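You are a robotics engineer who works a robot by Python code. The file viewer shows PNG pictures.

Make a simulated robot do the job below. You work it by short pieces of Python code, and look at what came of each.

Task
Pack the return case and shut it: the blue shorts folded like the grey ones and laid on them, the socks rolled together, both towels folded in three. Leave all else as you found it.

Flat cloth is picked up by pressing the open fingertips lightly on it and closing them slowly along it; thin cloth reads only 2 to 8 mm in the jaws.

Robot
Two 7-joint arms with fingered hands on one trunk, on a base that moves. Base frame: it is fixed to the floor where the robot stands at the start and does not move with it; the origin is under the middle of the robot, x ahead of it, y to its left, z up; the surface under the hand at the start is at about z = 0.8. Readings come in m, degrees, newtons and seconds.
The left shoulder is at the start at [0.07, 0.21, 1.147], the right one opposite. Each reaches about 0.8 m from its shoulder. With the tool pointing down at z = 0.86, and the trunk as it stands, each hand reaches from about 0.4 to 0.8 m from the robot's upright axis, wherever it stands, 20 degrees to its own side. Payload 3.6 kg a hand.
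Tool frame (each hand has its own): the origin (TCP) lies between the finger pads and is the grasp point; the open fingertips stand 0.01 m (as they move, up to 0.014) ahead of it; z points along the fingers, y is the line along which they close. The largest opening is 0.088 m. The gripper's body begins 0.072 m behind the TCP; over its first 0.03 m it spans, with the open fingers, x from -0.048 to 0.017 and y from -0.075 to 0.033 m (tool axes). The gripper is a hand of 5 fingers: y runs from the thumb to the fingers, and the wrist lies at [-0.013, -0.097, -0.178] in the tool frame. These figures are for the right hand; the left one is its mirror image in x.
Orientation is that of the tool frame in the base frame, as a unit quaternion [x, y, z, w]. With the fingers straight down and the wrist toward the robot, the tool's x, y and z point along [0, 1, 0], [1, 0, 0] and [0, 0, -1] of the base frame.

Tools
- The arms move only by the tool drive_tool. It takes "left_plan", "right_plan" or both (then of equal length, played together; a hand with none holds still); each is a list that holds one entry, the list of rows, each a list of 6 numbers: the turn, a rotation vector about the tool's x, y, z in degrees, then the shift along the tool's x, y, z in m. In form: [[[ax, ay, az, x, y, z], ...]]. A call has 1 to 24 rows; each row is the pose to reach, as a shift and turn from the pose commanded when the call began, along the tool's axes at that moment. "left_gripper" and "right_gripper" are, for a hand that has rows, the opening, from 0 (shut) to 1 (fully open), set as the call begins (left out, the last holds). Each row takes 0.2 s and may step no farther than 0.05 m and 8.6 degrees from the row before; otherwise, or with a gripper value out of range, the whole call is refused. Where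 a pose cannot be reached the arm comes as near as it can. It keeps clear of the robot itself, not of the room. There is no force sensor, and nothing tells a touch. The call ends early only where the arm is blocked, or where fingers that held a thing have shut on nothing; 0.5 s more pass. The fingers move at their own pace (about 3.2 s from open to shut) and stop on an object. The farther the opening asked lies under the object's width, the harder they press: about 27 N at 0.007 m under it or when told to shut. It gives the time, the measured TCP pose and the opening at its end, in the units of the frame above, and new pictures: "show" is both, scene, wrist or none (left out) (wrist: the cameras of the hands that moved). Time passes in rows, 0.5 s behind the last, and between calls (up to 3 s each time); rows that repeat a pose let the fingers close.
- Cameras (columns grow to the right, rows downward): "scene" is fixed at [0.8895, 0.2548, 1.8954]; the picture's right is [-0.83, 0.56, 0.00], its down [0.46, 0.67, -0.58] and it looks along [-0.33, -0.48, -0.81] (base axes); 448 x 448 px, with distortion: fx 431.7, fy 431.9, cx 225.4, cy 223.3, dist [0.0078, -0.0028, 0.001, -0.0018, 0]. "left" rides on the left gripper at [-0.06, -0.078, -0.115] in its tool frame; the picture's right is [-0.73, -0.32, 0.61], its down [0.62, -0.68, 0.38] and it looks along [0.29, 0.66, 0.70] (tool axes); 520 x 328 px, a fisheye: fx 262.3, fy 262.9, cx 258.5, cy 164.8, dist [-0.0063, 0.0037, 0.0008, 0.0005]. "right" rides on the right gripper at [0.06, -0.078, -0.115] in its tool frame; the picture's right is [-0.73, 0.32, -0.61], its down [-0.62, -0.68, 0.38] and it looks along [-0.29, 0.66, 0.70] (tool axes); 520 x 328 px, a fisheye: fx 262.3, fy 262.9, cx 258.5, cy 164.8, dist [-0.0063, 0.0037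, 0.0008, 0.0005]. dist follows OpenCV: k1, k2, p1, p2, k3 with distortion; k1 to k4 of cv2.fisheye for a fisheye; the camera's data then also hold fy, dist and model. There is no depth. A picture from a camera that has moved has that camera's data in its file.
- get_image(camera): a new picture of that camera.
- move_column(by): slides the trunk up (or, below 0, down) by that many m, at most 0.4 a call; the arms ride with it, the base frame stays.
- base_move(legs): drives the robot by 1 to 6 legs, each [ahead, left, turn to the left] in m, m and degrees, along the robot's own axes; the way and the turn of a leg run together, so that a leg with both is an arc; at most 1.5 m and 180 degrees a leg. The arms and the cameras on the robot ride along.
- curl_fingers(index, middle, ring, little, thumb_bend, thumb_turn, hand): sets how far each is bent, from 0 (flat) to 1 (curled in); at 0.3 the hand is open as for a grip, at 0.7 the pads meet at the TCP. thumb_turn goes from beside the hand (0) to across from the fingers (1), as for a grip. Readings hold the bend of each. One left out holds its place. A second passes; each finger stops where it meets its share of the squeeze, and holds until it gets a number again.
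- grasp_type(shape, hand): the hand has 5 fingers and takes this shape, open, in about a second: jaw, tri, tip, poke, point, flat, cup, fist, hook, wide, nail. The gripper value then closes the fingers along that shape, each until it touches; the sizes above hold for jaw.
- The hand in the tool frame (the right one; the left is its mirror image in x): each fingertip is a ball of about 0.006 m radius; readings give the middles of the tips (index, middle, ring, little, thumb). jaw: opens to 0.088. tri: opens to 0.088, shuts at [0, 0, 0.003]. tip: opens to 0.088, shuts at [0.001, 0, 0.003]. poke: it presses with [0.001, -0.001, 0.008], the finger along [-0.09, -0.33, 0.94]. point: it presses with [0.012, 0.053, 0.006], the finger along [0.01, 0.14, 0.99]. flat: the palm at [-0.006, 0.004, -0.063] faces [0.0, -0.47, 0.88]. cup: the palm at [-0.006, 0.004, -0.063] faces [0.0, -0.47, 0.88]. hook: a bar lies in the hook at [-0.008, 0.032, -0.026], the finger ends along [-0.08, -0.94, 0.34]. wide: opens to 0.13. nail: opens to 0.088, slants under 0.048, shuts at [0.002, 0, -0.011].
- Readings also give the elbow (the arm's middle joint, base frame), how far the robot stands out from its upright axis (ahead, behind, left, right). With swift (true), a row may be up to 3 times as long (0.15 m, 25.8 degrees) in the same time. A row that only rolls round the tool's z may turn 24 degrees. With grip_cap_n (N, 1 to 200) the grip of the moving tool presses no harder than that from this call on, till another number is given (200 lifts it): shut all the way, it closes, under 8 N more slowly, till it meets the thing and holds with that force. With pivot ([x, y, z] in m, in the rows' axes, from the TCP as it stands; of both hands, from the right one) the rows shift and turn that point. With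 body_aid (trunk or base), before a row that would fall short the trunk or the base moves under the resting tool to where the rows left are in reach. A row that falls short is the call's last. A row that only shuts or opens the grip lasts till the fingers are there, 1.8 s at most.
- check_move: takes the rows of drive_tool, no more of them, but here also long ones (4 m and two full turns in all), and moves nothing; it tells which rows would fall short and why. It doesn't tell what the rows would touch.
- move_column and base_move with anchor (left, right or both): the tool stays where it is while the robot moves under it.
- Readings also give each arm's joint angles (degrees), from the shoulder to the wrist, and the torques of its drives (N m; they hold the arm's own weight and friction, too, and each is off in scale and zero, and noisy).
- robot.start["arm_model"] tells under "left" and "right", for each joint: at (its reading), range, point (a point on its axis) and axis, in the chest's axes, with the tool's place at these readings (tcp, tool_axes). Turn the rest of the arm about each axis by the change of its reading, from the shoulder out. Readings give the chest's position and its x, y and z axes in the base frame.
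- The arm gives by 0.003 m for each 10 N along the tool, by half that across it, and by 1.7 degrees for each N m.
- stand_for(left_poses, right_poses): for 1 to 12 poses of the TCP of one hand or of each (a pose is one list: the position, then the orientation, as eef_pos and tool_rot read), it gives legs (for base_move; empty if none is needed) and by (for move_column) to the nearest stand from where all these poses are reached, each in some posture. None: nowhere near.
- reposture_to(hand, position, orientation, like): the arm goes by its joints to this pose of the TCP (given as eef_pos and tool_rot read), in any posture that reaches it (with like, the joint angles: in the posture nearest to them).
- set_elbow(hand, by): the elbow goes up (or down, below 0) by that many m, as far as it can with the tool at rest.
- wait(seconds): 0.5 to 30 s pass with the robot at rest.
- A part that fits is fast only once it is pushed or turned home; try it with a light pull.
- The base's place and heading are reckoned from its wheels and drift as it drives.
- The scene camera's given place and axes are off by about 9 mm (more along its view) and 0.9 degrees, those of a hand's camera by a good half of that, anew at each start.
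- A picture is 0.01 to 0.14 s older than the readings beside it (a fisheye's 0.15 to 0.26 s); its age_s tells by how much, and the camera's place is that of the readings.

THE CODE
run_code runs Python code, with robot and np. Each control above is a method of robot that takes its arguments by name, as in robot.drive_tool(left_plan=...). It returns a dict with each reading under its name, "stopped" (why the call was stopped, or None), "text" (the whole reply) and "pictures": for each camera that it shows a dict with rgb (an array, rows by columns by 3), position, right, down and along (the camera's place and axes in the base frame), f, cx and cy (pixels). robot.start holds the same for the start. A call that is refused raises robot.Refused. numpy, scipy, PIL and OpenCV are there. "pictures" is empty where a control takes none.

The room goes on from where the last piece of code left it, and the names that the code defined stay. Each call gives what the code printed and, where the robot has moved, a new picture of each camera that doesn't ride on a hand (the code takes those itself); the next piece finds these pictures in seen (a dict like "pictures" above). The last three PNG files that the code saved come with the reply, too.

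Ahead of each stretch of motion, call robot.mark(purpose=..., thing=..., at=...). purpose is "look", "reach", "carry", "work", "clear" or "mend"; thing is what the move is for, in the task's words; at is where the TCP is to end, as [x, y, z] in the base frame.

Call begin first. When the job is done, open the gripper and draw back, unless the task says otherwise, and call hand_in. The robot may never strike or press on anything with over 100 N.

Request:
begin()

```text
The code runs in /workdir/runs/start0.
t: 0.0
left_eef_pos: [0.5623, 0.0842, 1.1058]
left_tool_rot: [0.707, 0.707, -0.001, -0.001]
left_finger_gap: 0.0877
left_shape: jaw
left_bend: [0.3, 0.3, 0.3, 0.3, 0.3, 0.97]
left_fingertips: [[-0.0049, 0.0492, 0.002], [0.0093, 0.0495, 0.0028], [0.0235, 0.0498, -0.0001], [0.0365, 0.0483, -0.0159], [0.0005, -0.0501, 0.0012]]
left_joint angles: [127.2, 29.8, -113.4, 99.4, 86.1, -67.0, 70.4]
left_joint torques: [14.16, -0.8, 4.28, -2.89, -0.23, 0.12, 0.17]
left_elbow: [0.3, 0.34, 1.307]
right_eef_pos: [0.4046, -0.4, 0.9928]
right_tool_rot: [0.707, 0.707, -0.001, -0.001]
right_finger_gap: 0.0877
right_shape: jaw
right_bend: [0.3, 0.3, 0.3, 0.3, 0.3, 0.97]
right_fingertips: [[0.0045, 0.0487, 0.0021], [-0.0091, 0.0504, 0.0027], [-0.0229, 0.05, 0.0003], [-0.0363, 0.048, -0.0161], [-0.0007, -0.0495, 0.0002]]
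right_joint angles: [5.8, 133.7, -30.3, 128.9, 86.1, -15.8, 42.3]
right_joint torques: [4.2, 7.08, 3.65, -1.32, -0.04, 0.24, 0.09]
right_elbow: [0.075, -0.442, 1.35]
trunk travel left (down, up): [-0.683, 0.257]
robot x, y, heading: [-0.002, -0.0021, 0.2]
stands out: [0.63, 0.27, 0.41, 0.51]
chest position: [0.0026, -0.001, 1.1466]
chest axes: [[1.0, 0.0001, -0.0022], [-0.0001, 1.0, 0.0009], [0.0022, -0.0009, 1.0]]
at 0 s; pictures: scene
```

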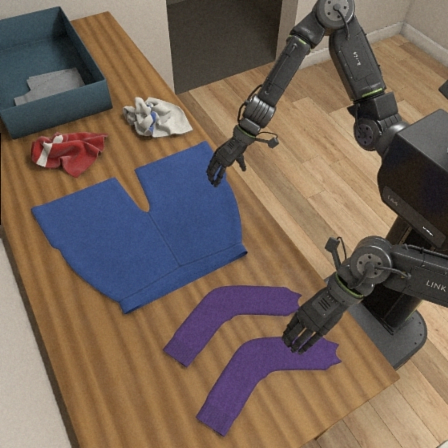

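```python
from PIL import Image
import cv2, json
print(robot.start.keys())
for k,v in robot.start.items():
    if k not in('pictures','text'): print(k, v)
P={}
for c in ['scene','left','right']:
    r=robot.get_image(camera=c)
    p=r['pictures'][c]; P[c]=p
    print({k:v for k,v in p.items() if k!='rgb'})
    im=Image.fromarray(p['rgb'])
    im.resize((im.width*2+(448 if c=='scene' else 0),im.height*2+(448 if c=='scene' else 0)),Image.LANCZOS).save(c+'.png')
```

```text
dict_keys(['stopped', 'text', 't', 'left_eef_pos', 'left_tool_rot', 'left_finger_gap', 'left_shape', 'left_bend', 'left_fingertips', 'left_joint angles', 'left_joint torques', 'left_elbow', 'right_eef_pos', 'right_tool_rot', 'right_finger_gap', 'right_shape', 'right_bend', 'right_fingertips', 'right_joint angles', 'right_joint torques', 'right_elbow', 'trunk travel left (down, up)', 'robot x, y, heading', 'stands out', 'chest position', 'chest axes', 'pictures', 'arm_model'])
stopped None
t 0.0
left_eef_pos [0.5623, 0.0842, 1.1058]
left_tool_rot [0.707, 0.707, -0.001, -0.001]
left_finger_gap 0.0877
left_shape jaw
left_bend [0.3, 0.3, 0.3, 0.3, 0.3, 0.97]
left_fingertips [[-0.0049, 0.0492, 0.002], [0.0093, 0.0495, 0.0028], [0.0235, 0.0498, -0.0001], [0.0365, 0.0483, -0.0159], [0.0005, -0.0501, 0.0012]]
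left_joint angles [127.2, 29.8, -113.4, 99.4, 86.1, -67.0, 70.4]
left_joint torques [14.16, -0.8, 4.28, -2.89, -0.23, 0.12, 0.17]
left_elbow [0.3, 0.34, 1.307]
right_eef_pos [0.4046, -0.4, 0.9928]
right_tool_rot [0.707, 0.707, -0.001, -0.001]
right_finger_gap 0.0877
right_shape jaw
right_bend [0.3, 0.3, 0.3, 0.3, 0.3, 0.97]
right_fingertips [[0.0045, 0.0487, 0.0021], [-0.0091, 0.0504, 0.0027], [-0.0229, 0.05, 0.0003], [-0.0363, 0.048, -0.0161], [-0.0007, -0.0495, 0.0002]]
right_joint angles [5.8, 133.7, -30.3, 128.9, 86.1, -15.8, 42.3]
right_joint torques [4.2, 7.08, 3.65, -1.32, -0.04, 0.24, 0.09]
right_elbow [0.075, -0.442, 1.35]
trunk travel left (down, up) [-0.683, 0.257]
robot x, y, heading [-0.002, -0.0021, 0.2]
stands out [0.63, 0.27, 0.41, 0.51]
chest position [0.0026, -0.001, 1.1466]
chest axes [[1.0, 0.0001, -0.0022], [-0.0001, 1.0, 0.0009], [0.0022, -0.0009, 1.0]]
arm_model {'left': {'at': [127.2, 29.82, -113.38, 99.4, 86.14, -67.02, 70.38], 'range': [[-66.0, 170.0], [-23.0, 147.0], [-147.0, 147.0], [2.0, 144.0], [-164.0, 164.0], [-81.0, 81.0], [-172.0, 172.0]], 'point': [[0.0675, 0.1434, 0.0002], [0.0675, 0.2113, 0.0001], [0.1309, 0.2571, 0.0485], [0.2967, 0.3409, 0.1602], [0.3643, 0.2706, 0.1637], [0.46, 0.0989, 0.1392], [0.4932, 0.0989, 0.0954]], 'axis': [[0.0, -1.0, 0.0009], [-0.6064, 0.0007, 0.7952], [-0.6899, -0.4978, -0.5256], [0.3996, 0.3435, -0.8499], [-0.4829, 0.8669, 0.1233], [-0.7505, -0.3372, -0.5684], [-0.604, 0.0006, 0.797]], 'slides': [False, False, False, False, False, False, False], 'tcp': [0.5573, 0.0861, -0.0383], 'tool_axes': [[-0.0008, 1.0, -0.0013], [1.0, 0.0008, 0.0027], [0.0027, -0.0013, -1.0]]}, 'right': {'at': [5.78, 133.7, -30.28, 128.92, 86.12, -15.83, 42.34], 'range': [[-66.0, 170.0], [-23.0, 147.0], [-147.0, 147.0], [2.0, 144.0],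 [-164.0, 164.0], [-81.0, 81.0], [-172.0, 172.0]], 'point': [[0.0675, -0.1413, 0.0004], [0.0675, -0.2093, 0.0005], [0.0609, -0.2757, 0.0638], [0.0717, -0.441, 0.2036], [0.1557, -0.4467, 0.154], [0.3027, -0.4106, 0.0263], [0.3359, -0.4106, -0.0175]], 'axis': [[0.0, -1.0, 0.0009], [-0.9947, -0.0001, -0.1029], [-0.0711, -0.7223, 0.6879], [0.4372, 0.5973, 0.6724], [0.7422, 0.1826, -0.6448], [0.5363, -0.7388, 0.4081], [0.6045, -0.0013, -0.7966]], 'slides': [False, False, False, False, False, False, False], 'tcp': [0.4001, -0.3982, -0.1512], 'tool_axes': [[0.0004, 1.0, -0.0013], [1.0, -0.0004, 0.0033], [0.0033, -0.0013, -1.0]]}}
{'position': array([0.8895, 0.2548, 1.8954]), 'right': array([-0.8281,  0.5605,  0.    ]), 'down': array([ 0.4562,  0.6739, -0.5812]), 'along': array([-0.3258, -0.4813, -0.8138]), 'f': 431.7, 'cx': 225.4, 'cy': 223.3, 'fy': 431.9, 'dist': array([ 0.0078, -0.0028,  0.001 , -0.0018,  0.    ]), 'model': 'radial', 'age_s': 0.093}
{'position': array([0.4845, 0.0241, 1.2217]), 'right': array([-0.324 , -0.7251, -0.6077]), 'down': array([-0.6821,  0.6241, -0.3811]), 'along': array([ 0.6556,  0.291 , -0.6967]), 'f': 262.3, 'cx': 258.5, 'cy': 164.8, 'fy': 262.9, 'dist': array([-0.0063,  0.0037,  0.0008,  0.0005]), 'model': 'fisheye', 'age_s': 0.163}
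{'position': array([ 0.3267, -0.3394,  1.1088]), 'right': array([ 0.3227, -0.7273,  0.6057]), 'down': array([-0.6824, -0.6223, -0.3835]), 'along': array([ 0.6559, -0.2896, -0.6971]), 'f': 262.3, 'cx': 258.5, 'cy': 164.8, 'fy': 262.9, 'dist': array([-0.0063,  0.0037,  0.0008,  0.0005]), 'model': 'fisheye', 'age_s': 0.181}
at 0 s; pictures: scene.png, left.png, right.png
```

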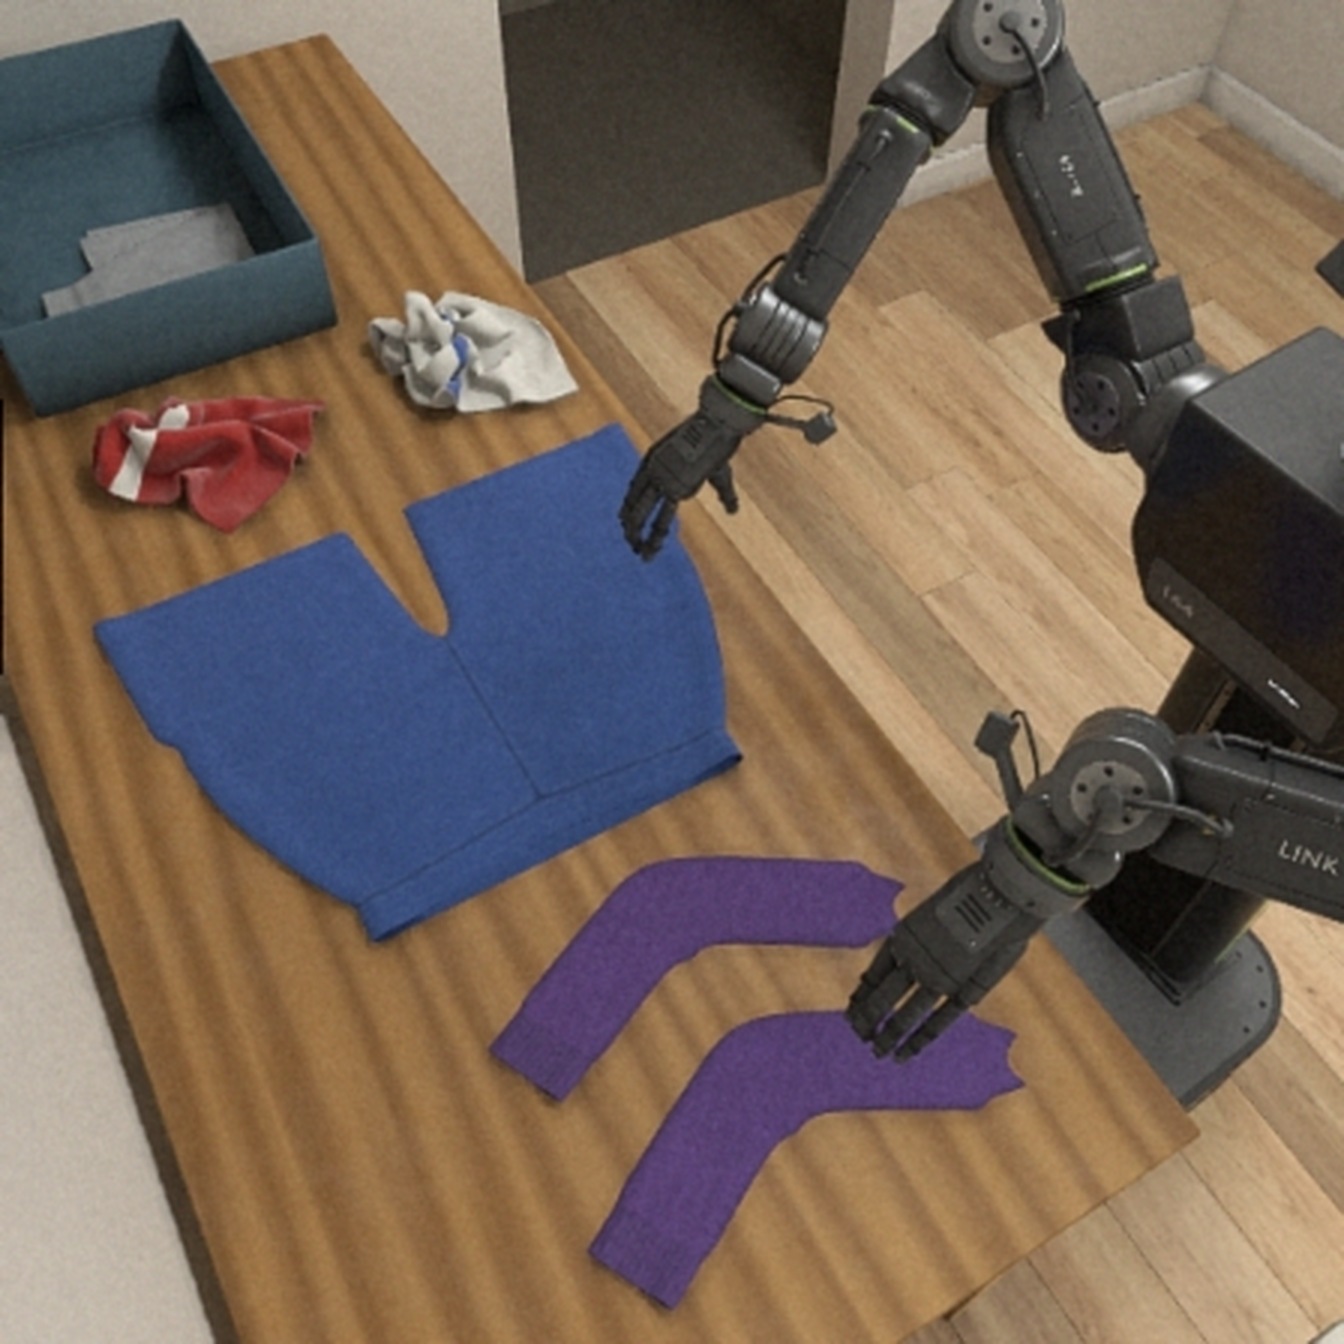

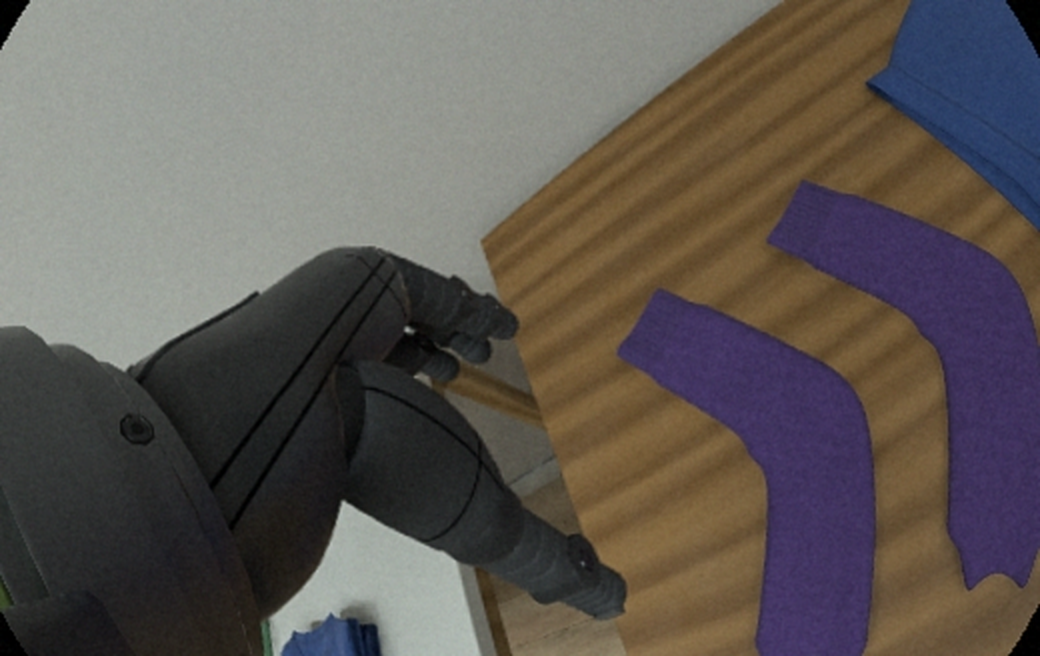

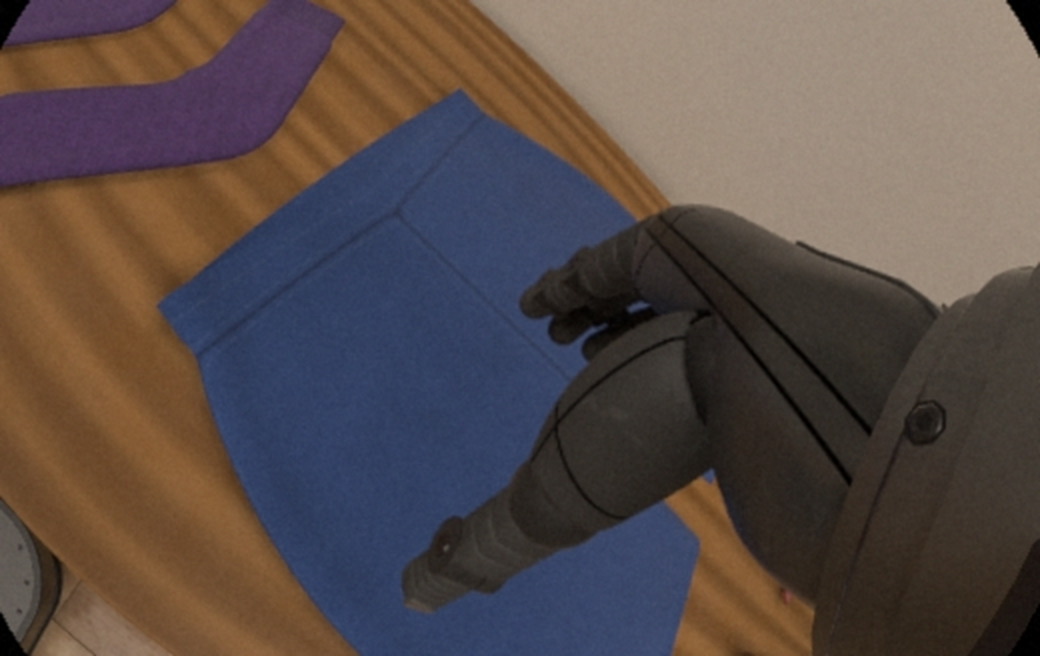

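```python
from scipy.spatial.transform import Rotation as Rot, Slerp
from PIL import ImageDraw
def camR(p):
    M=np.array([p['right'],p['down'],p['along']],float)
    U,S,Vt=np.linalg.svd(M); return U@Vt
def proj(p,X):
    X=np.asarray(X,float); sh=X.shape[:-1]; X=X.reshape(-1,3)
    c=(X-np.array(p['position']))@camR(p).T
    d=np.array(p['dist'])
    if p['model']=='fisheye':
        r=np.hypot(c[:,0],c[:,1]); th=np.arctan2(r,c[:,2])
        td=th*(1+d[0]*th**2+d[1]*th**4+d[2]*th**6+d[3]*th**8)
        s=td/np.maximum(r,1e-9); x=c[:,0]*s; y=c[:,1]*s
        bad=th>1.4
    else:
        z=np.maximum(c[:,2],1e-6); a=c[:,0]/z;b=c[:,1]/z; r2=a*a+b*b
        k=1+d[0]*r2+d[1]*r2**2+d[4]*r2**3
        x=a*k+2*d[2]*a*b+d[3]*(r2+2*a*a); y=b*k+d[2]*(r2+2*b*b)+2*d[3]*a*b
        bad=(c[:,2]<=0)|(r2>2)
    uv=np.stack([p['f']*x+p['cx'],p['fy']*y+p['cy']],1); uv[bad]=-1e4
    return uv.reshape(sh+(2,))
def ray(p,u,v):
    K=np.array([[p['f'],0,p['cx']],[0,p['fy'],p['cy']],[0,0,1.]])
    d=np.array(p['dist'],float)
    if p['model']=='fisheye':
        x=(u-p['cx'])/p['f']; y=(v-p['cy'])/p['fy']; td=np.hypot(x,y); th=td
        for _ in range(20): th=td/(1+d[0]*th**2+d[1]*th**4+d[2]*th**6+d[3]*th**8)
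        c=np.array([x/max(td,1e-9)*np.sin(th),y/max(td,1e-9)*np.sin(th),np.cos(th)])
    else:
        n=cv2.undistortPoints(np.array([[[u,v]]],float),K,d)[0,0]; c=np.array([n[0],n[1],1.]); c/=np.linalg.norm(c)
    return camR(p).T@c
def hit(p,u,v,z=0.8):
    d=ray(p,u,v); o=np.array(p['position']); return o+d*(z-o[2])/d[2]
def tri(obs):
    A=np.zeros((3,3));b=np.zeros(3)
    for p,u,v in obs:
        d=ray(p,u,v);M=np.eye(3)-np.outer(d,d);A+=M;b+=M@np.array(p['position'])
    X=np.linalg.solve(A,b)
    res=[np.linalg.norm(np.cross(X-np.array(p['position']),ray(p,u,v))) for p,u,v in obs]
    return X.round(4),np.round(res,4)
def ortho(p,xr,yr,z=0.8,res=0.001,grid=0.05,name=None,pts=None,gain=1.0):
    # picture: up = +x, left = +y
    xs=np.arange(xr[1],xr[0],-res); ys=np.arange(yr[1],yr[0],-res)
    X,Y=np.meshgrid(xs,ys,indexing='ij')
    uv=proj(p,np.stack([X,Y,np.full_like(X,z)],-1)).astype(np.float32)
    img=cv2.remap(p['rgb'],uv[...,0],uv[...,1],cv2.INTER_CUBIC)
    img=np.clip(img.astype(float)*gain,0,255).astype(np.uint8)
    im=Image.fromarray(img)
    if grid:
        d=ImageDraw.Draw(im,'RGBA')
        for x in np.arange(np.ceil(xr[0]/grid)*grid,xr[1],grid):
            r=(xr[1]-x)/res; d.line([(0,r),(im.width,r)],fill=(255,255,255,60)); d.text((2,r-10),'%.2f'%x,fill=(255,255,0,255))
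        for y in np.arange(np.ceil(yr[0]/grid)*grid,yr[1],grid):
            c=(yr[1]-y)/res; d.line([(c,0),(c,im.height)],fill=(255,255,255,60)); d.text((c+2,2),'%.2f'%y,fill=(255,255,0,255))
        if pts is not None:
            for q in pts:
                c=(yr[1]-q[1])/res; r=(xr[1]-q[0])/res; d.ellipse([c-3,r-3,c+3,r+3],outline=(0,255,0,255))
    if name: im.save(name)
    return im
S0=P['scene'];L0=P['left'];R0=P['right']
def s3(u,v): return ((u+.5)/3-.5,(v+.5)/3-.5)
def s2(u,v): return ((u+.5)/2-.5,(v+.5)/2-.5)
print(tri([(S0,*s3(490,1050)),(L0,*s2(803,181)),(R0,*s2(345,21))]))
print(tri([(S0,*s3(560,1101)),(L0,*s2(767,241))]))
print(tri([(S0,*s3(588,1249)),(L0,*s2(659,289))]))
print(tri([(S0,*s3(672,1309)),(L0,*s2(618,352))]))
print(tri([(S0,*s3(376,940)),(L0,*s2(867,84)),(R0,*s2(461,89))]))
print(tri([(S0,*s3(742,759)),(R0,*s2(158,305))]))
print(tri([(S0,*s3(540,796)),(R0,*s2(399,212))]))
print(tri([(S0,*s3(905,886)),(L0,*s2(1023,587))]))
print(tri([(S0,*s3(405,511)),(R0,*s2(699,541))]))
ortho(S0,(0.15,1.15),(-1.7,0.4),res=0.00125,grid=0.1,name='o.png')
```

```text
(array([ 0.7995, -0.1449,  0.7933]), array([0.0122, 0.0095, 0.0076]))
(array([ 0.7774, -0.0803,  0.7752]), array([0.0081, 0.0081]))
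(array([0.8176, 0.0358, 0.7794]), array([0.0101, 0.0101]))
(array([0.7858, 0.109 , 0.7842]), array([0.0091, 0.0091]))
(array([ 0.8368, -0.2906,  0.7968]), array([0.0108, 0.0108, 0.0078]))
(array([ 0.4492, -0.2583,  0.8008]), array([0.0131, 0.0131]))
(array([ 0.6414, -0.3364,  0.7968]), array([0.0092, 0.0092]))
(array([ 0.3776, -0.0813,  0.7296]), array([0.0118, 0.0118]))
(array([ 0.5746, -0.7761,  0.7773]), array([0.0025, 0.0025]))
at 0 s; pictures: o.png
```

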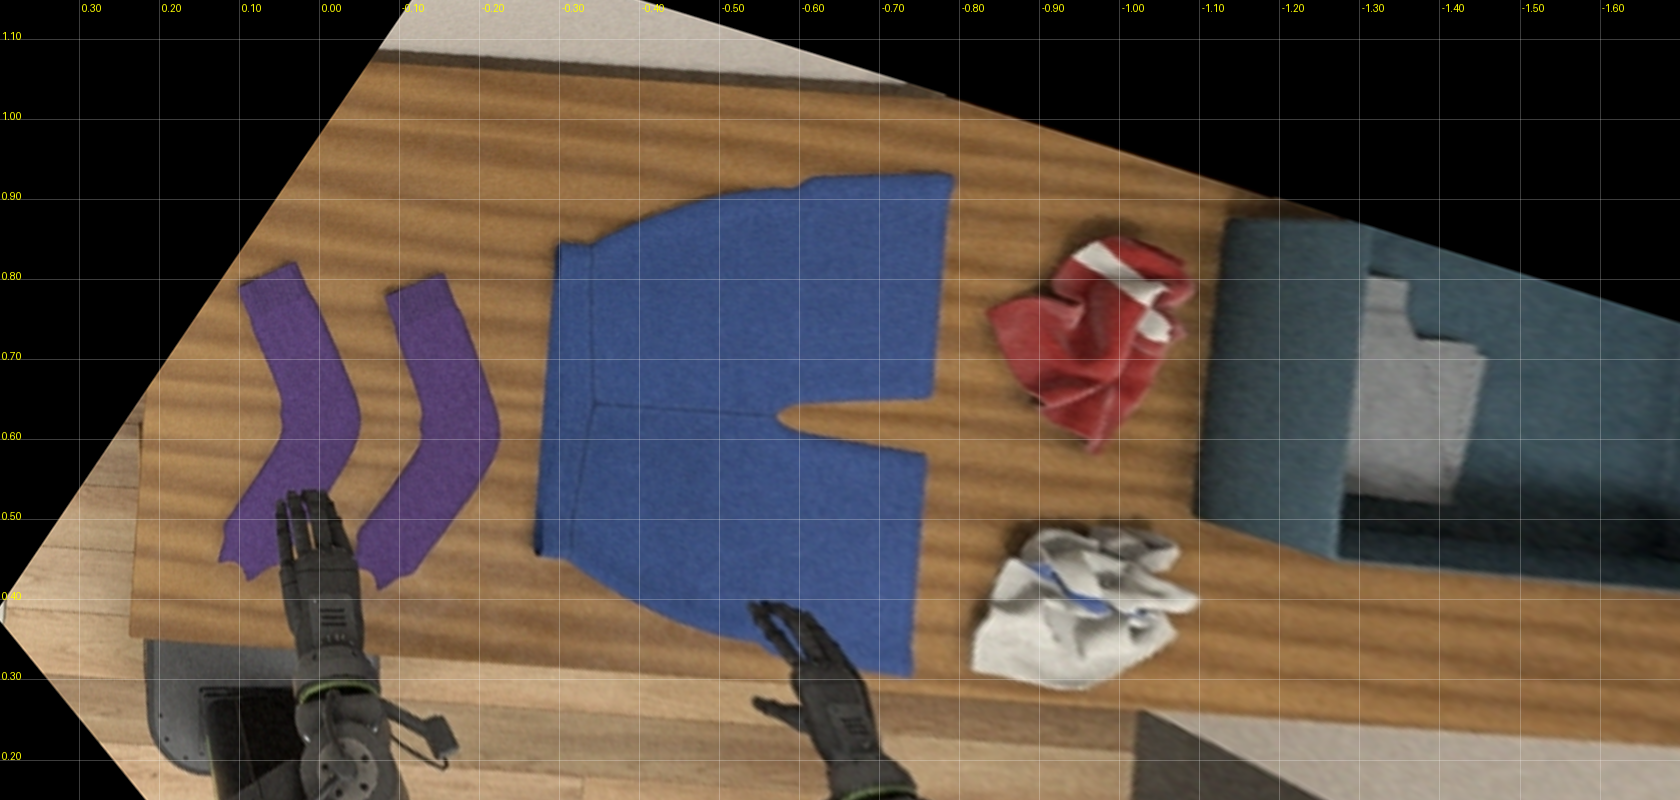

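```python
def shot(c,n=1):
    ps=[robot.get_image(camera=c)['pictures'][c] for _ in range(n)]
    p=dict(ps[-1]); p['rgb']=np.clip(np.mean([q['rgb'] for q in ps],0)+.5,0,255).astype(np.uint8); p['cam']=c
    return p
def crop(p,box,s,name=None,gamma=1.0,pts=None,ticks=True):
    a=p['rgb'].astype(float)/255
    a=(a**gamma*255).astype(np.uint8)
    im=Image.fromarray(a).crop(box); im=im.resize((int(im.width*s),int(im.height*s)),Image.BICUBIC)
    d=ImageDraw.Draw(im)
    if ticks:
        st=10 if s>=5 else 20 if s>=2.5 else 40
        for u in range(int(np.ceil(box[0]/st)*st),box[2],st):
            c=(u-box[0]+.5)*s; d.line([(c,0),(c,6)],fill=(255,255,0)); d.text((c+2,6),str(u),fill=(255,255,0))
        for v in range(int(np.ceil(box[1]/st)*st),box[3],st):
            c=(v-box[1]+.5)*s; d.line([(0,c),(6,c)],fill=(255,255,0)); d.text((8,c-4),str(v),fill=(255,255,0))
    if pts is not None:
        for u,v in pts:
            c=(u-box[0]+.5)*s;r=(v-box[1]+.5)*s; d.ellipse([c-3,r-3,c+3,r+3],outline=(0,255,0))
    if name: im.save(name)
    return im
S0=shot('scene',8);L0=shot('left',4);R0=shot('right',4)
print(robot.get_image(camera='scene')['text'][:300])
crop(S0,(0,0,130,150),8,'a.png',gamma=0.7)
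crop(S0,(10,80,210,190),7,'b.png',gamma=0.9)
st=robot.start
def tips(r,h):
    R=Rot.from_quat(r[h+'_tool_rot']).as_matrix(); return np.array(r[h+'_eef_pos'])+np.array(r[h+'_fingertips'])@R.T
pt=np.vstack([proj(S0,tips(st,'left')),proj(S0,tips(st,'right'))]); print(pt)
crop(S0,(190,140,350,370),5,'c.png',gamma=0.6,pts=pt)
```

```text
taken
[[294.8432425  336.78203162]
 [299.47486788 343.0781547 ]
 [304.46990826 348.7915663 ]
 [311.01771981 351.17769724]
 [335.84757244 311.34787572]
 [224.20126654 182.94608889]
 [220.95278141 180.2660048 ]
 [218.30940775 176.5334737 ]
 [216.14259341 169.26664561]
 [251.86367409 166.55745187]]
at 0 s; pictures: a.png, b.png, c.png
```

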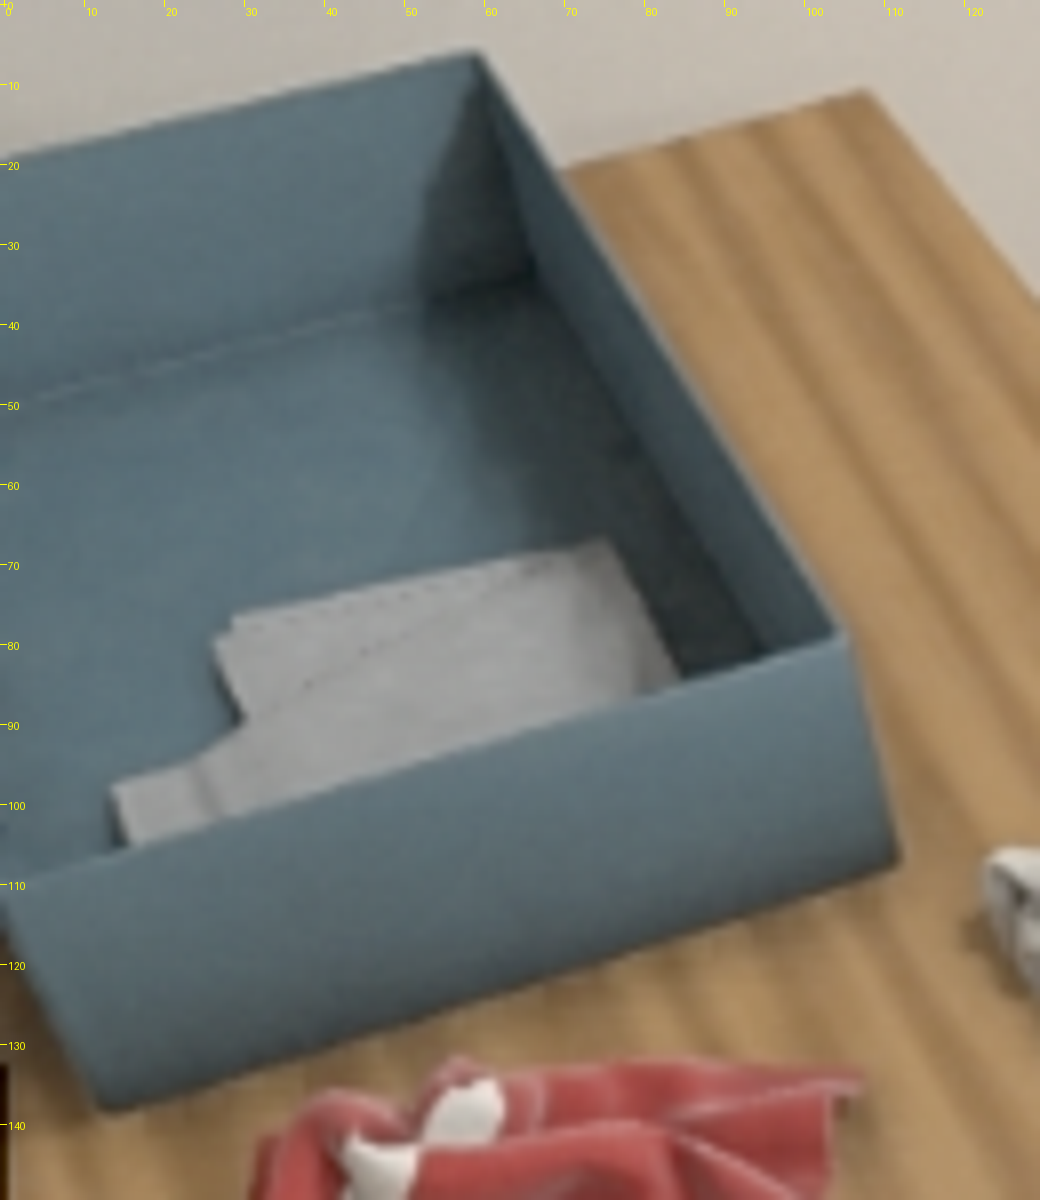

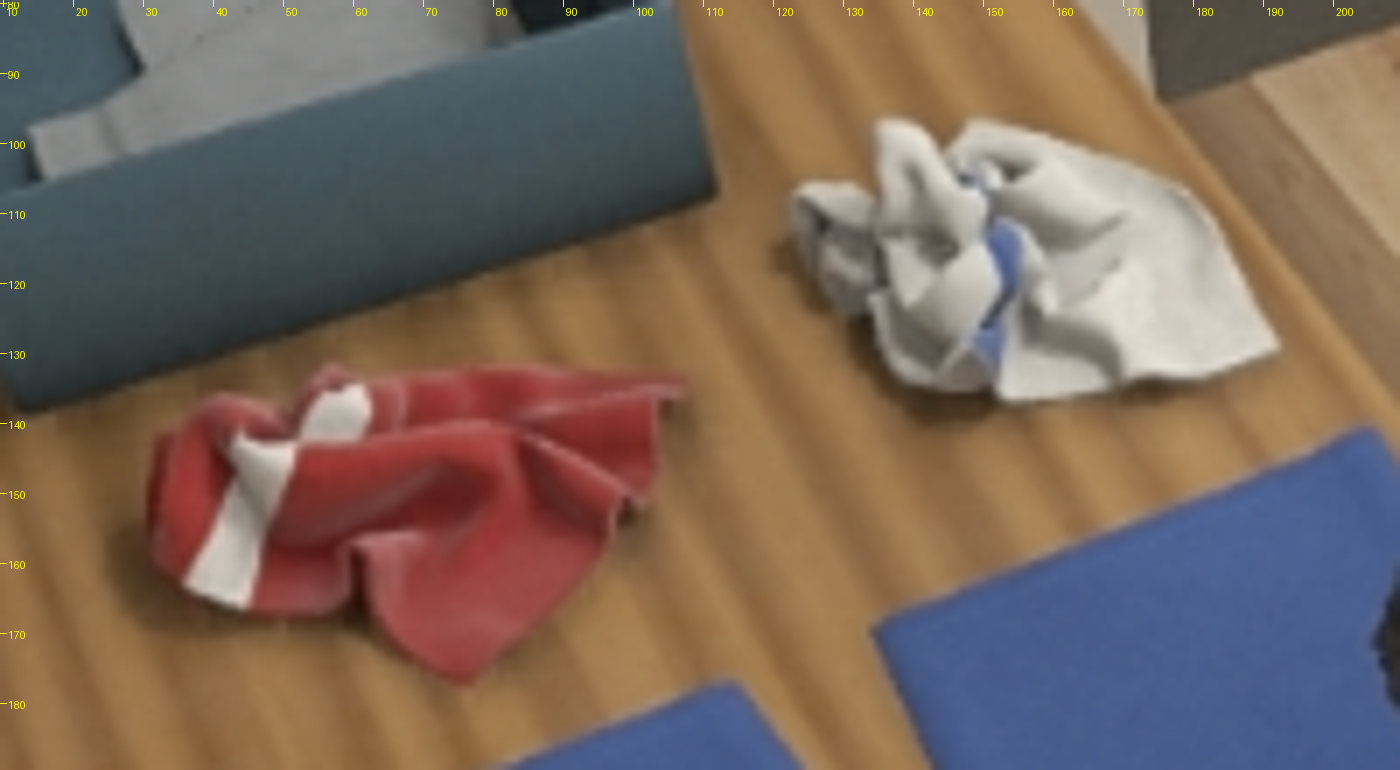

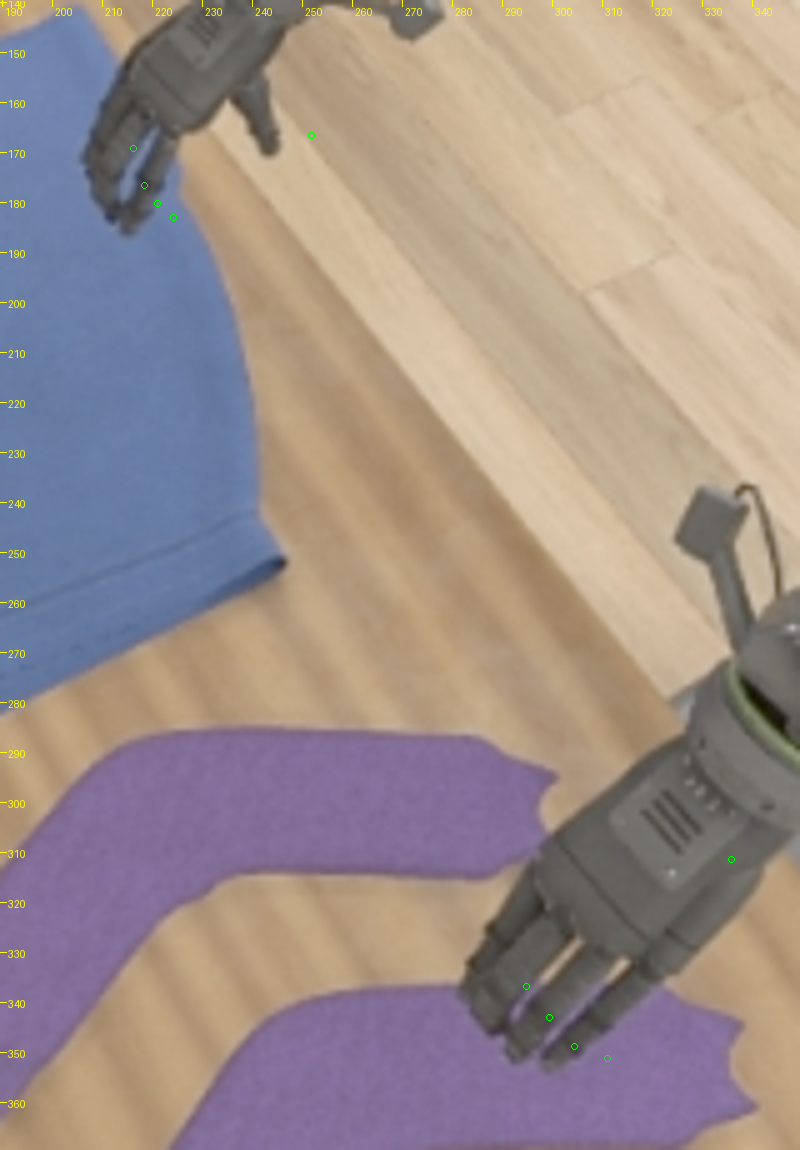

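```python
pl=proj(L0,tips(st,'left')); pr=proj(R0,tips(st,'right')); print(pl,pr)
crop(L0,(190,30,520,328),4,'a.png',gamma=0.6,pts=pl)
crop(R0,(60,0,400,328),4,'b.png',gamma=0.6,pts=pr)
crop(S0,(100,230,360,448),5,'c.png',gamma=0.8)
```

```text
[[244.8885602  154.41594381]
 [231.38987993 167.30451946]
 [215.17201179 177.66323645]
 [187.70862224 182.39515862]
 [295.43755504 294.26073603]] [[272.96224028 155.9428692 ]
 [286.56446945 166.76663474]
 [301.68085311 177.64586587]
 [329.97768925 182.836864  ]
 [224.7706461  294.01225969]]
at 0 s; pictures: a.png, b.png, c.png
```

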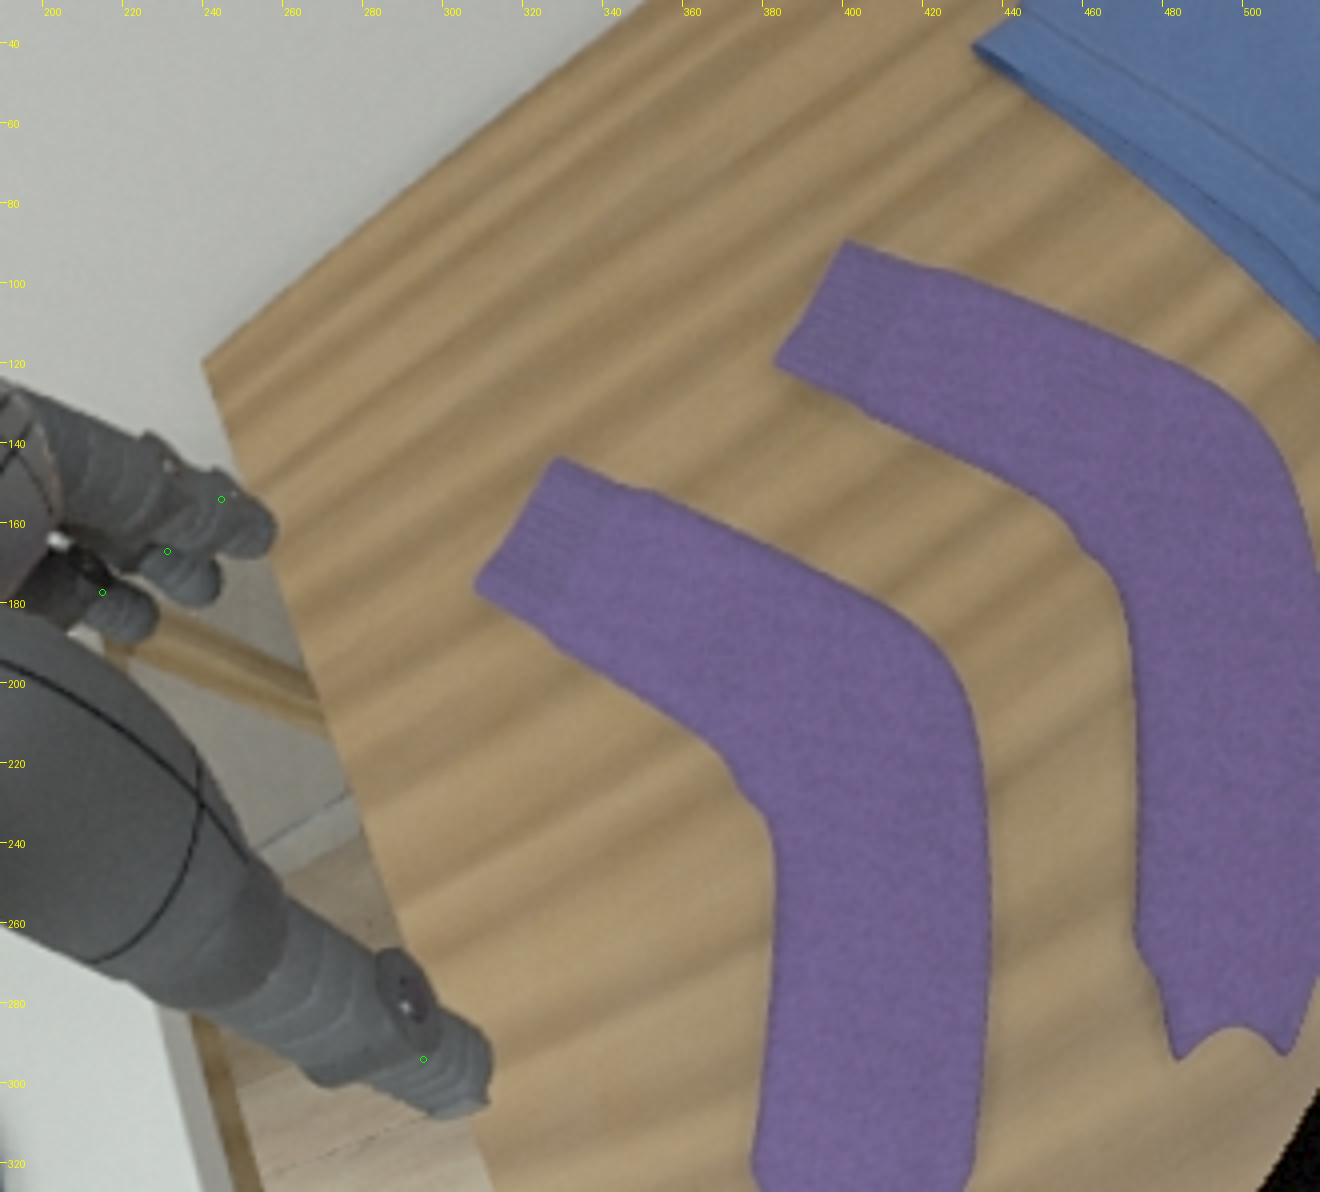

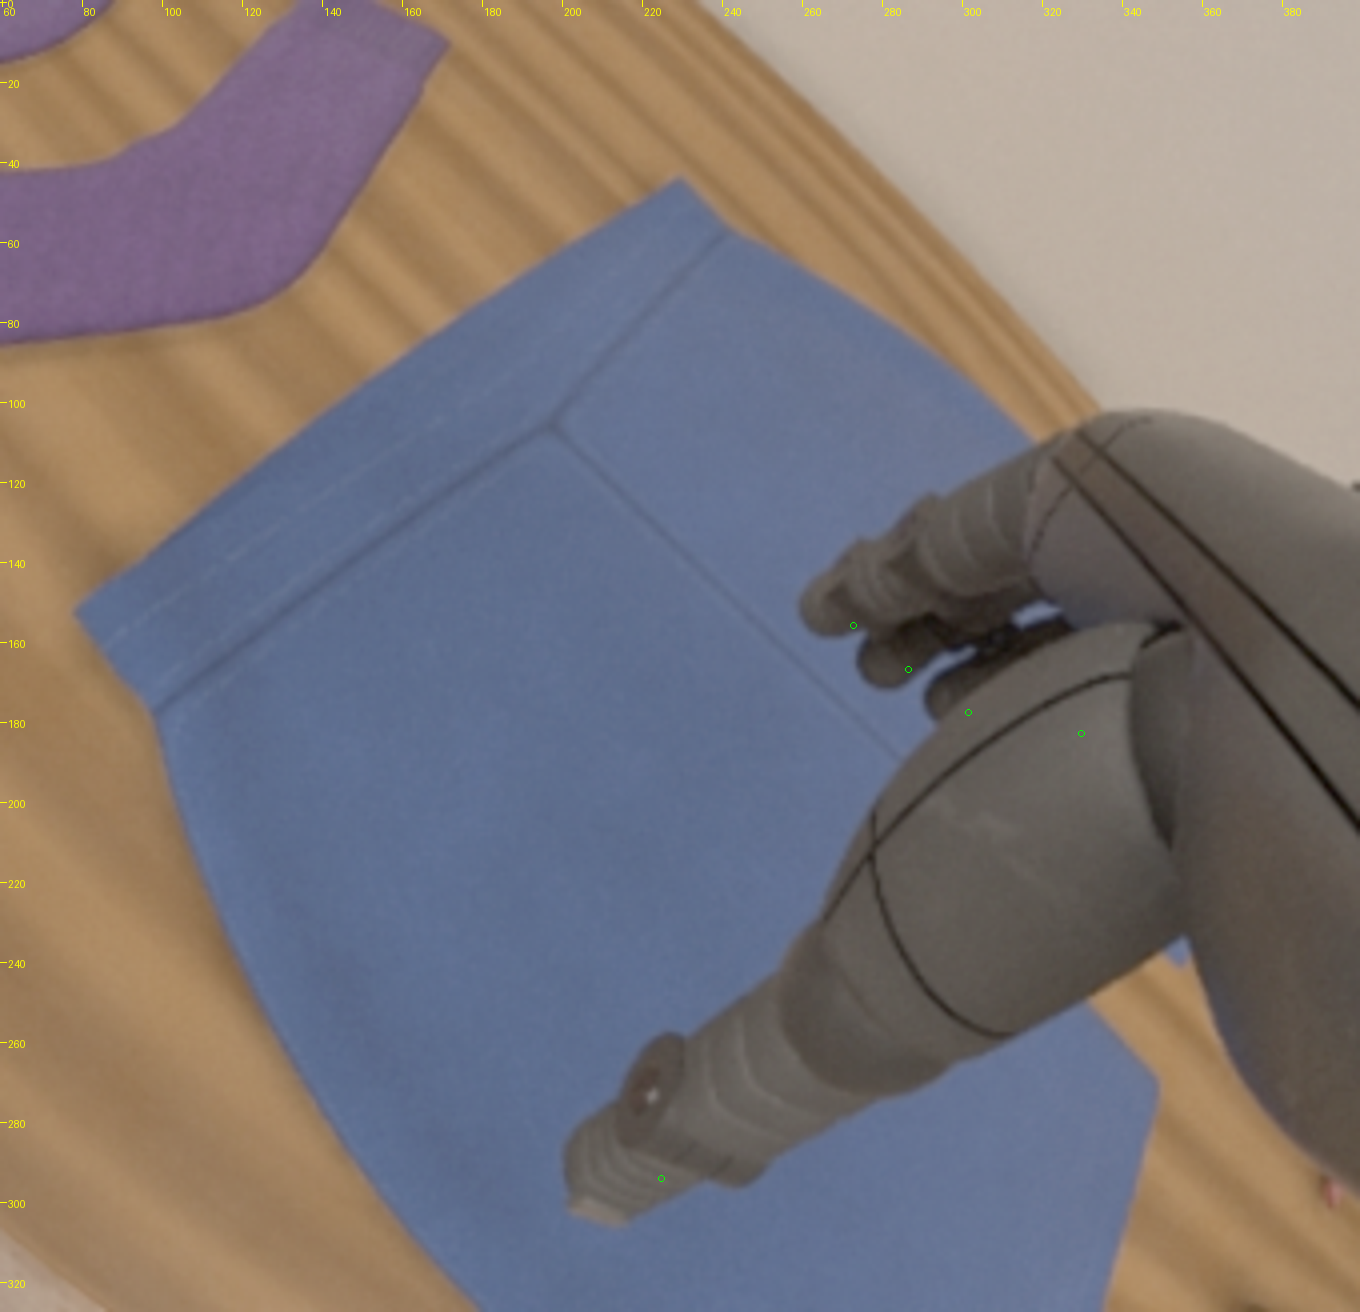

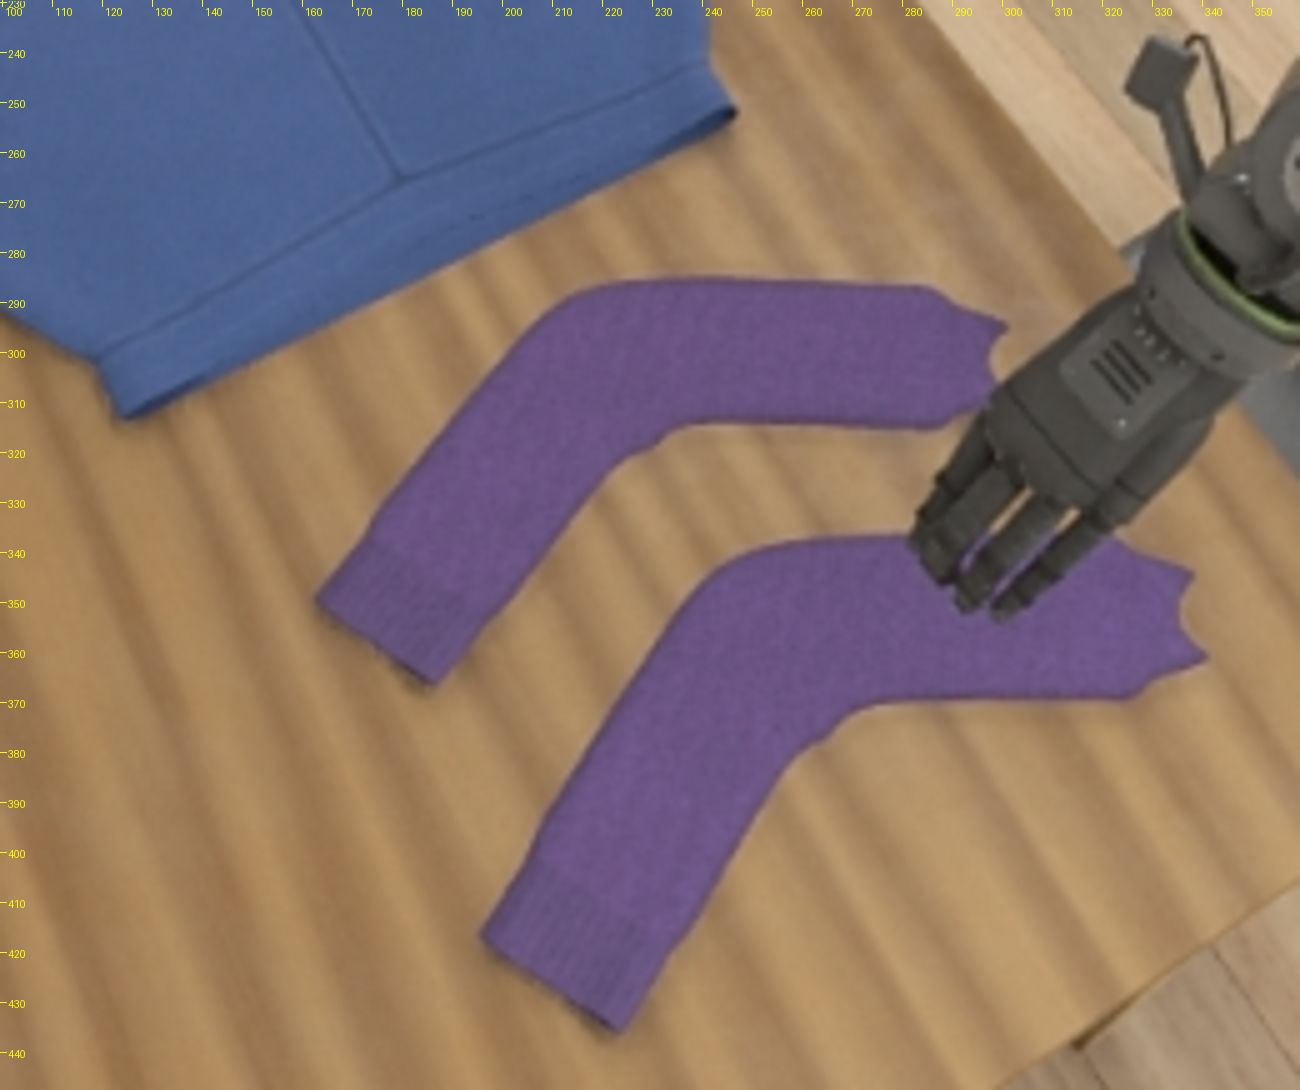

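```python
from scipy.optimize import least_squares
CAL={'scene':np.zeros(6),'left':np.zeros(6),'right':np.zeros(6)}
def fix(p,cal=None):
    # apply the calibration (in camera axes: rotvec, shift)
    raw=p.get('raw',p)
    c=CAL[raw['cam']] if cal is None else cal
    R=camR(raw); q=dict(raw); q['raw']=raw
    R2=Rot.from_rotvec(c[:3]).as_matrix()@R
    q['position']=np.array(raw['position'])+R.T@c[3:]
    q['right'],q['down'],q['along']=R2
    return q
def cp(box,s): return lambda a,b:(a/s+box[0]-.5,b/s+box[1]-.5)
fl=cp((190,30),4);fr=cp((60,0),4);fs=cp((100,230),5);fs2=cp((190,140),5)
tl=tips(st,'left');tr=tips(st,'right')
KN=[(L0,fl(247,529),tl[0],1.5),(L0,fl(193,580),tl[1],1.5),(L0,fl(130,614),tl[2],1.5),(L0,fl(450,1077),tl[4],3),
    (R0,fr(830,605),tr[0],1.5),(R0,fr(887,660),tr[1],1.5),(R0,fr(953,698),tr[2],1.5),(R0,fr(607,1180),tr[4],3),
    (S0,fs2(128,222),tr[0],.7),(S0,fs2(112,212),tr[1],1),(S0,fs2(268,145),tr[4],.7),(S0,fs2(556,1058),tl[3],.8),(S0,fs2(517,1050),tl[2],.8),(S0,fs2(495,1022),tl[1],1),(S0,fs2(470,992),tl[0],1.2)]
# shared points: (obs list, height over table or None, sigma)
SH=[([(S0,fs(315,599)),(L0,fl(846,239)),(R0,fr(451,42))],0.004,0.003),
    ([(S0,fs(434,688)),(L0,fl(774,362))],0.004,0.003),
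    ([(S0,fs(480,936)),(L0,fl(557,456))],0.004,0.003),
    ([(S0,fs(621,1035)),(L0,fl(473,586))],0.004,0.003),
    ([(S0,fs(1009,326)),(L0,fl(1287,1056))],0.003,0.003),
    ([(S0,fs(122,420)),(L0,fl(972,46)),(R0,fr(680,176))],0.008,0.005),
    ([(S0,fs(738,112)),(R0,fr(73,611))],0.008,0.005),
    ([(S0,fs(403,181)),(R0,fr(553,424))],0.006,0.004),
    ([(S0,fs(97,360)),(R0,fr(730,229))],0.005,0.004),
    ([(S0,fs(709,60)),(R0,fr(153,713))],0.005,0.004),
    ([(S0,(133.7,169.7)),(R0,fr(1160,1082))],0.004,0.004),
   ]
ZT=0.8
def bundle(verbose=True,zprior=(0.8,0.02)):
    global ZT
    X0=[tri([(fix(p),*uv) for p,uv in o])[0] for o,_,_ in SH]
    x0=np.concatenate([CAL['scene'],CAL['left'],CAL['right'],[ZT]]+X0)
    def f(x):
        cal={'scene':x[:6],'left':x[6:12],'right':x[12:18]}; r=[]
        r+=list(x[:3]/np.radians(0.7))+list(x[3:6]/0.007)
        for k in (6,12): r+=list(x[k:k+3]/np.radians(0.45))+list(x[k+3:k+6]/0.004)
        r.append((x[18]-zprior[0])/zprior[1])
        cache={}
        def g(p):
            if id(p) not in cache: cache[id(p)]=fix(p,cal[p['cam']])
            return cache[id(p)]
        for p,uv,X,s in KN: r+=list((proj(g(p),X)-uv)/s)
        for i,(o,h,s) in enumerate(SH):
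            X=x[19+3*i:22+3*i]
            for p,uv in o: r+=list((proj(g(p),X)-uv)/0.6)
            if h is not None: r.append((X[2]-x[18]-h)/s)
        return np.array(r)
    s=least_squares(f,x0,loss='soft_l1',f_scale=2)
    x=s.x; CAL['scene']=x[:6];CAL['left']=x[6:12];CAL['right']=x[12:18];ZT=x[18]
    cov=np.linalg.inv(s.jac.T@s.jac)
    if verbose:
        for k in CAL: print(k,np.degrees(CAL[k][:3]).round(2),(CAL[k][3:]*1000).round(1))
        print('ZT',ZT,np.sqrt(cov[18,18]),'cost',s.cost,len(s.fun)); print(x[19:].reshape(-1,3).round(4)); print(s.fun.round(1))
bundle()
ortho(fix(S0),(0.15,1.15),(-1.7,0.4),z=ZT,res=0.00125,grid=0.1,name='o.png')
```

```text
scene [-0.2  -0.72 -0.09] [ 9.5  0.1 -4.4]
left [-0.12 -0.08  0.08] [-4.5 -4.3 -3. ]
right [-0.42  0.45  0.02] [5.4 3.6 3.1]
ZT 0.801879655014917 0.002561885039710071 cost 12.039605320284753 108
[[ 0.789  -0.1424  0.8051]
 [ 0.7621 -0.0683  0.8069]
 [ 0.8042  0.0425  0.8055]
 [ 0.7741  0.1145  0.8066]
 [ 0.3906 -0.0586  0.8043]
 [ 0.8251 -0.2841  0.8091]
 [ 0.4363 -0.2549  0.8099]
 [ 0.6239 -0.3293  0.8066]
 [ 0.8205 -0.3244  0.8078]
 [ 0.4293 -0.2943  0.8095]
 [ 0.558  -0.7432  0.8044]]
[-0.3 -1.  -0.1  1.4  0.  -0.6 -0.3 -0.2  0.2 -1.1 -1.1 -0.8 -0.9  1.
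  0.   1.3  0.9  0.8  0.1 -0.1 -0.4 -0.1 -0.5 -0.4  0.5  0.1  0.   0.3
  1.1  0.2 -0.6 -0.4  0.5  1.1 -0.9  0.3  0.9  0.2 -0.  -0.2 -0.4 -0.8
  0.6  1.  -0.3  0.3 -0.3  0.6 -0.4 -0.5  0.2  0.6  0.1 -0.2 -0.5 -0.3
 -0.2  0.1  0.1  0.2  0.3  0.1  0.  -0.  -0.1 -0.1 -0.5 -0.1 -0.1  0.5
  0.2  0.5 -0.3 -0.2 -0.2 -0.2  0.4  0.3 -0.1 -0.3  0.1  0.2 -0.2 -0.1
 -0.  -0.   0.   0.  -0.5 -0.5 -0.3 -0.1 -0.3  0.2  0.3  0.2  0.1  0.2
 -0.2  0.3 -0.1  0.1  0.7  0.1 -0.5 -0.1 -0.2 -0.4]
at 0 s; pictures: o.png
```

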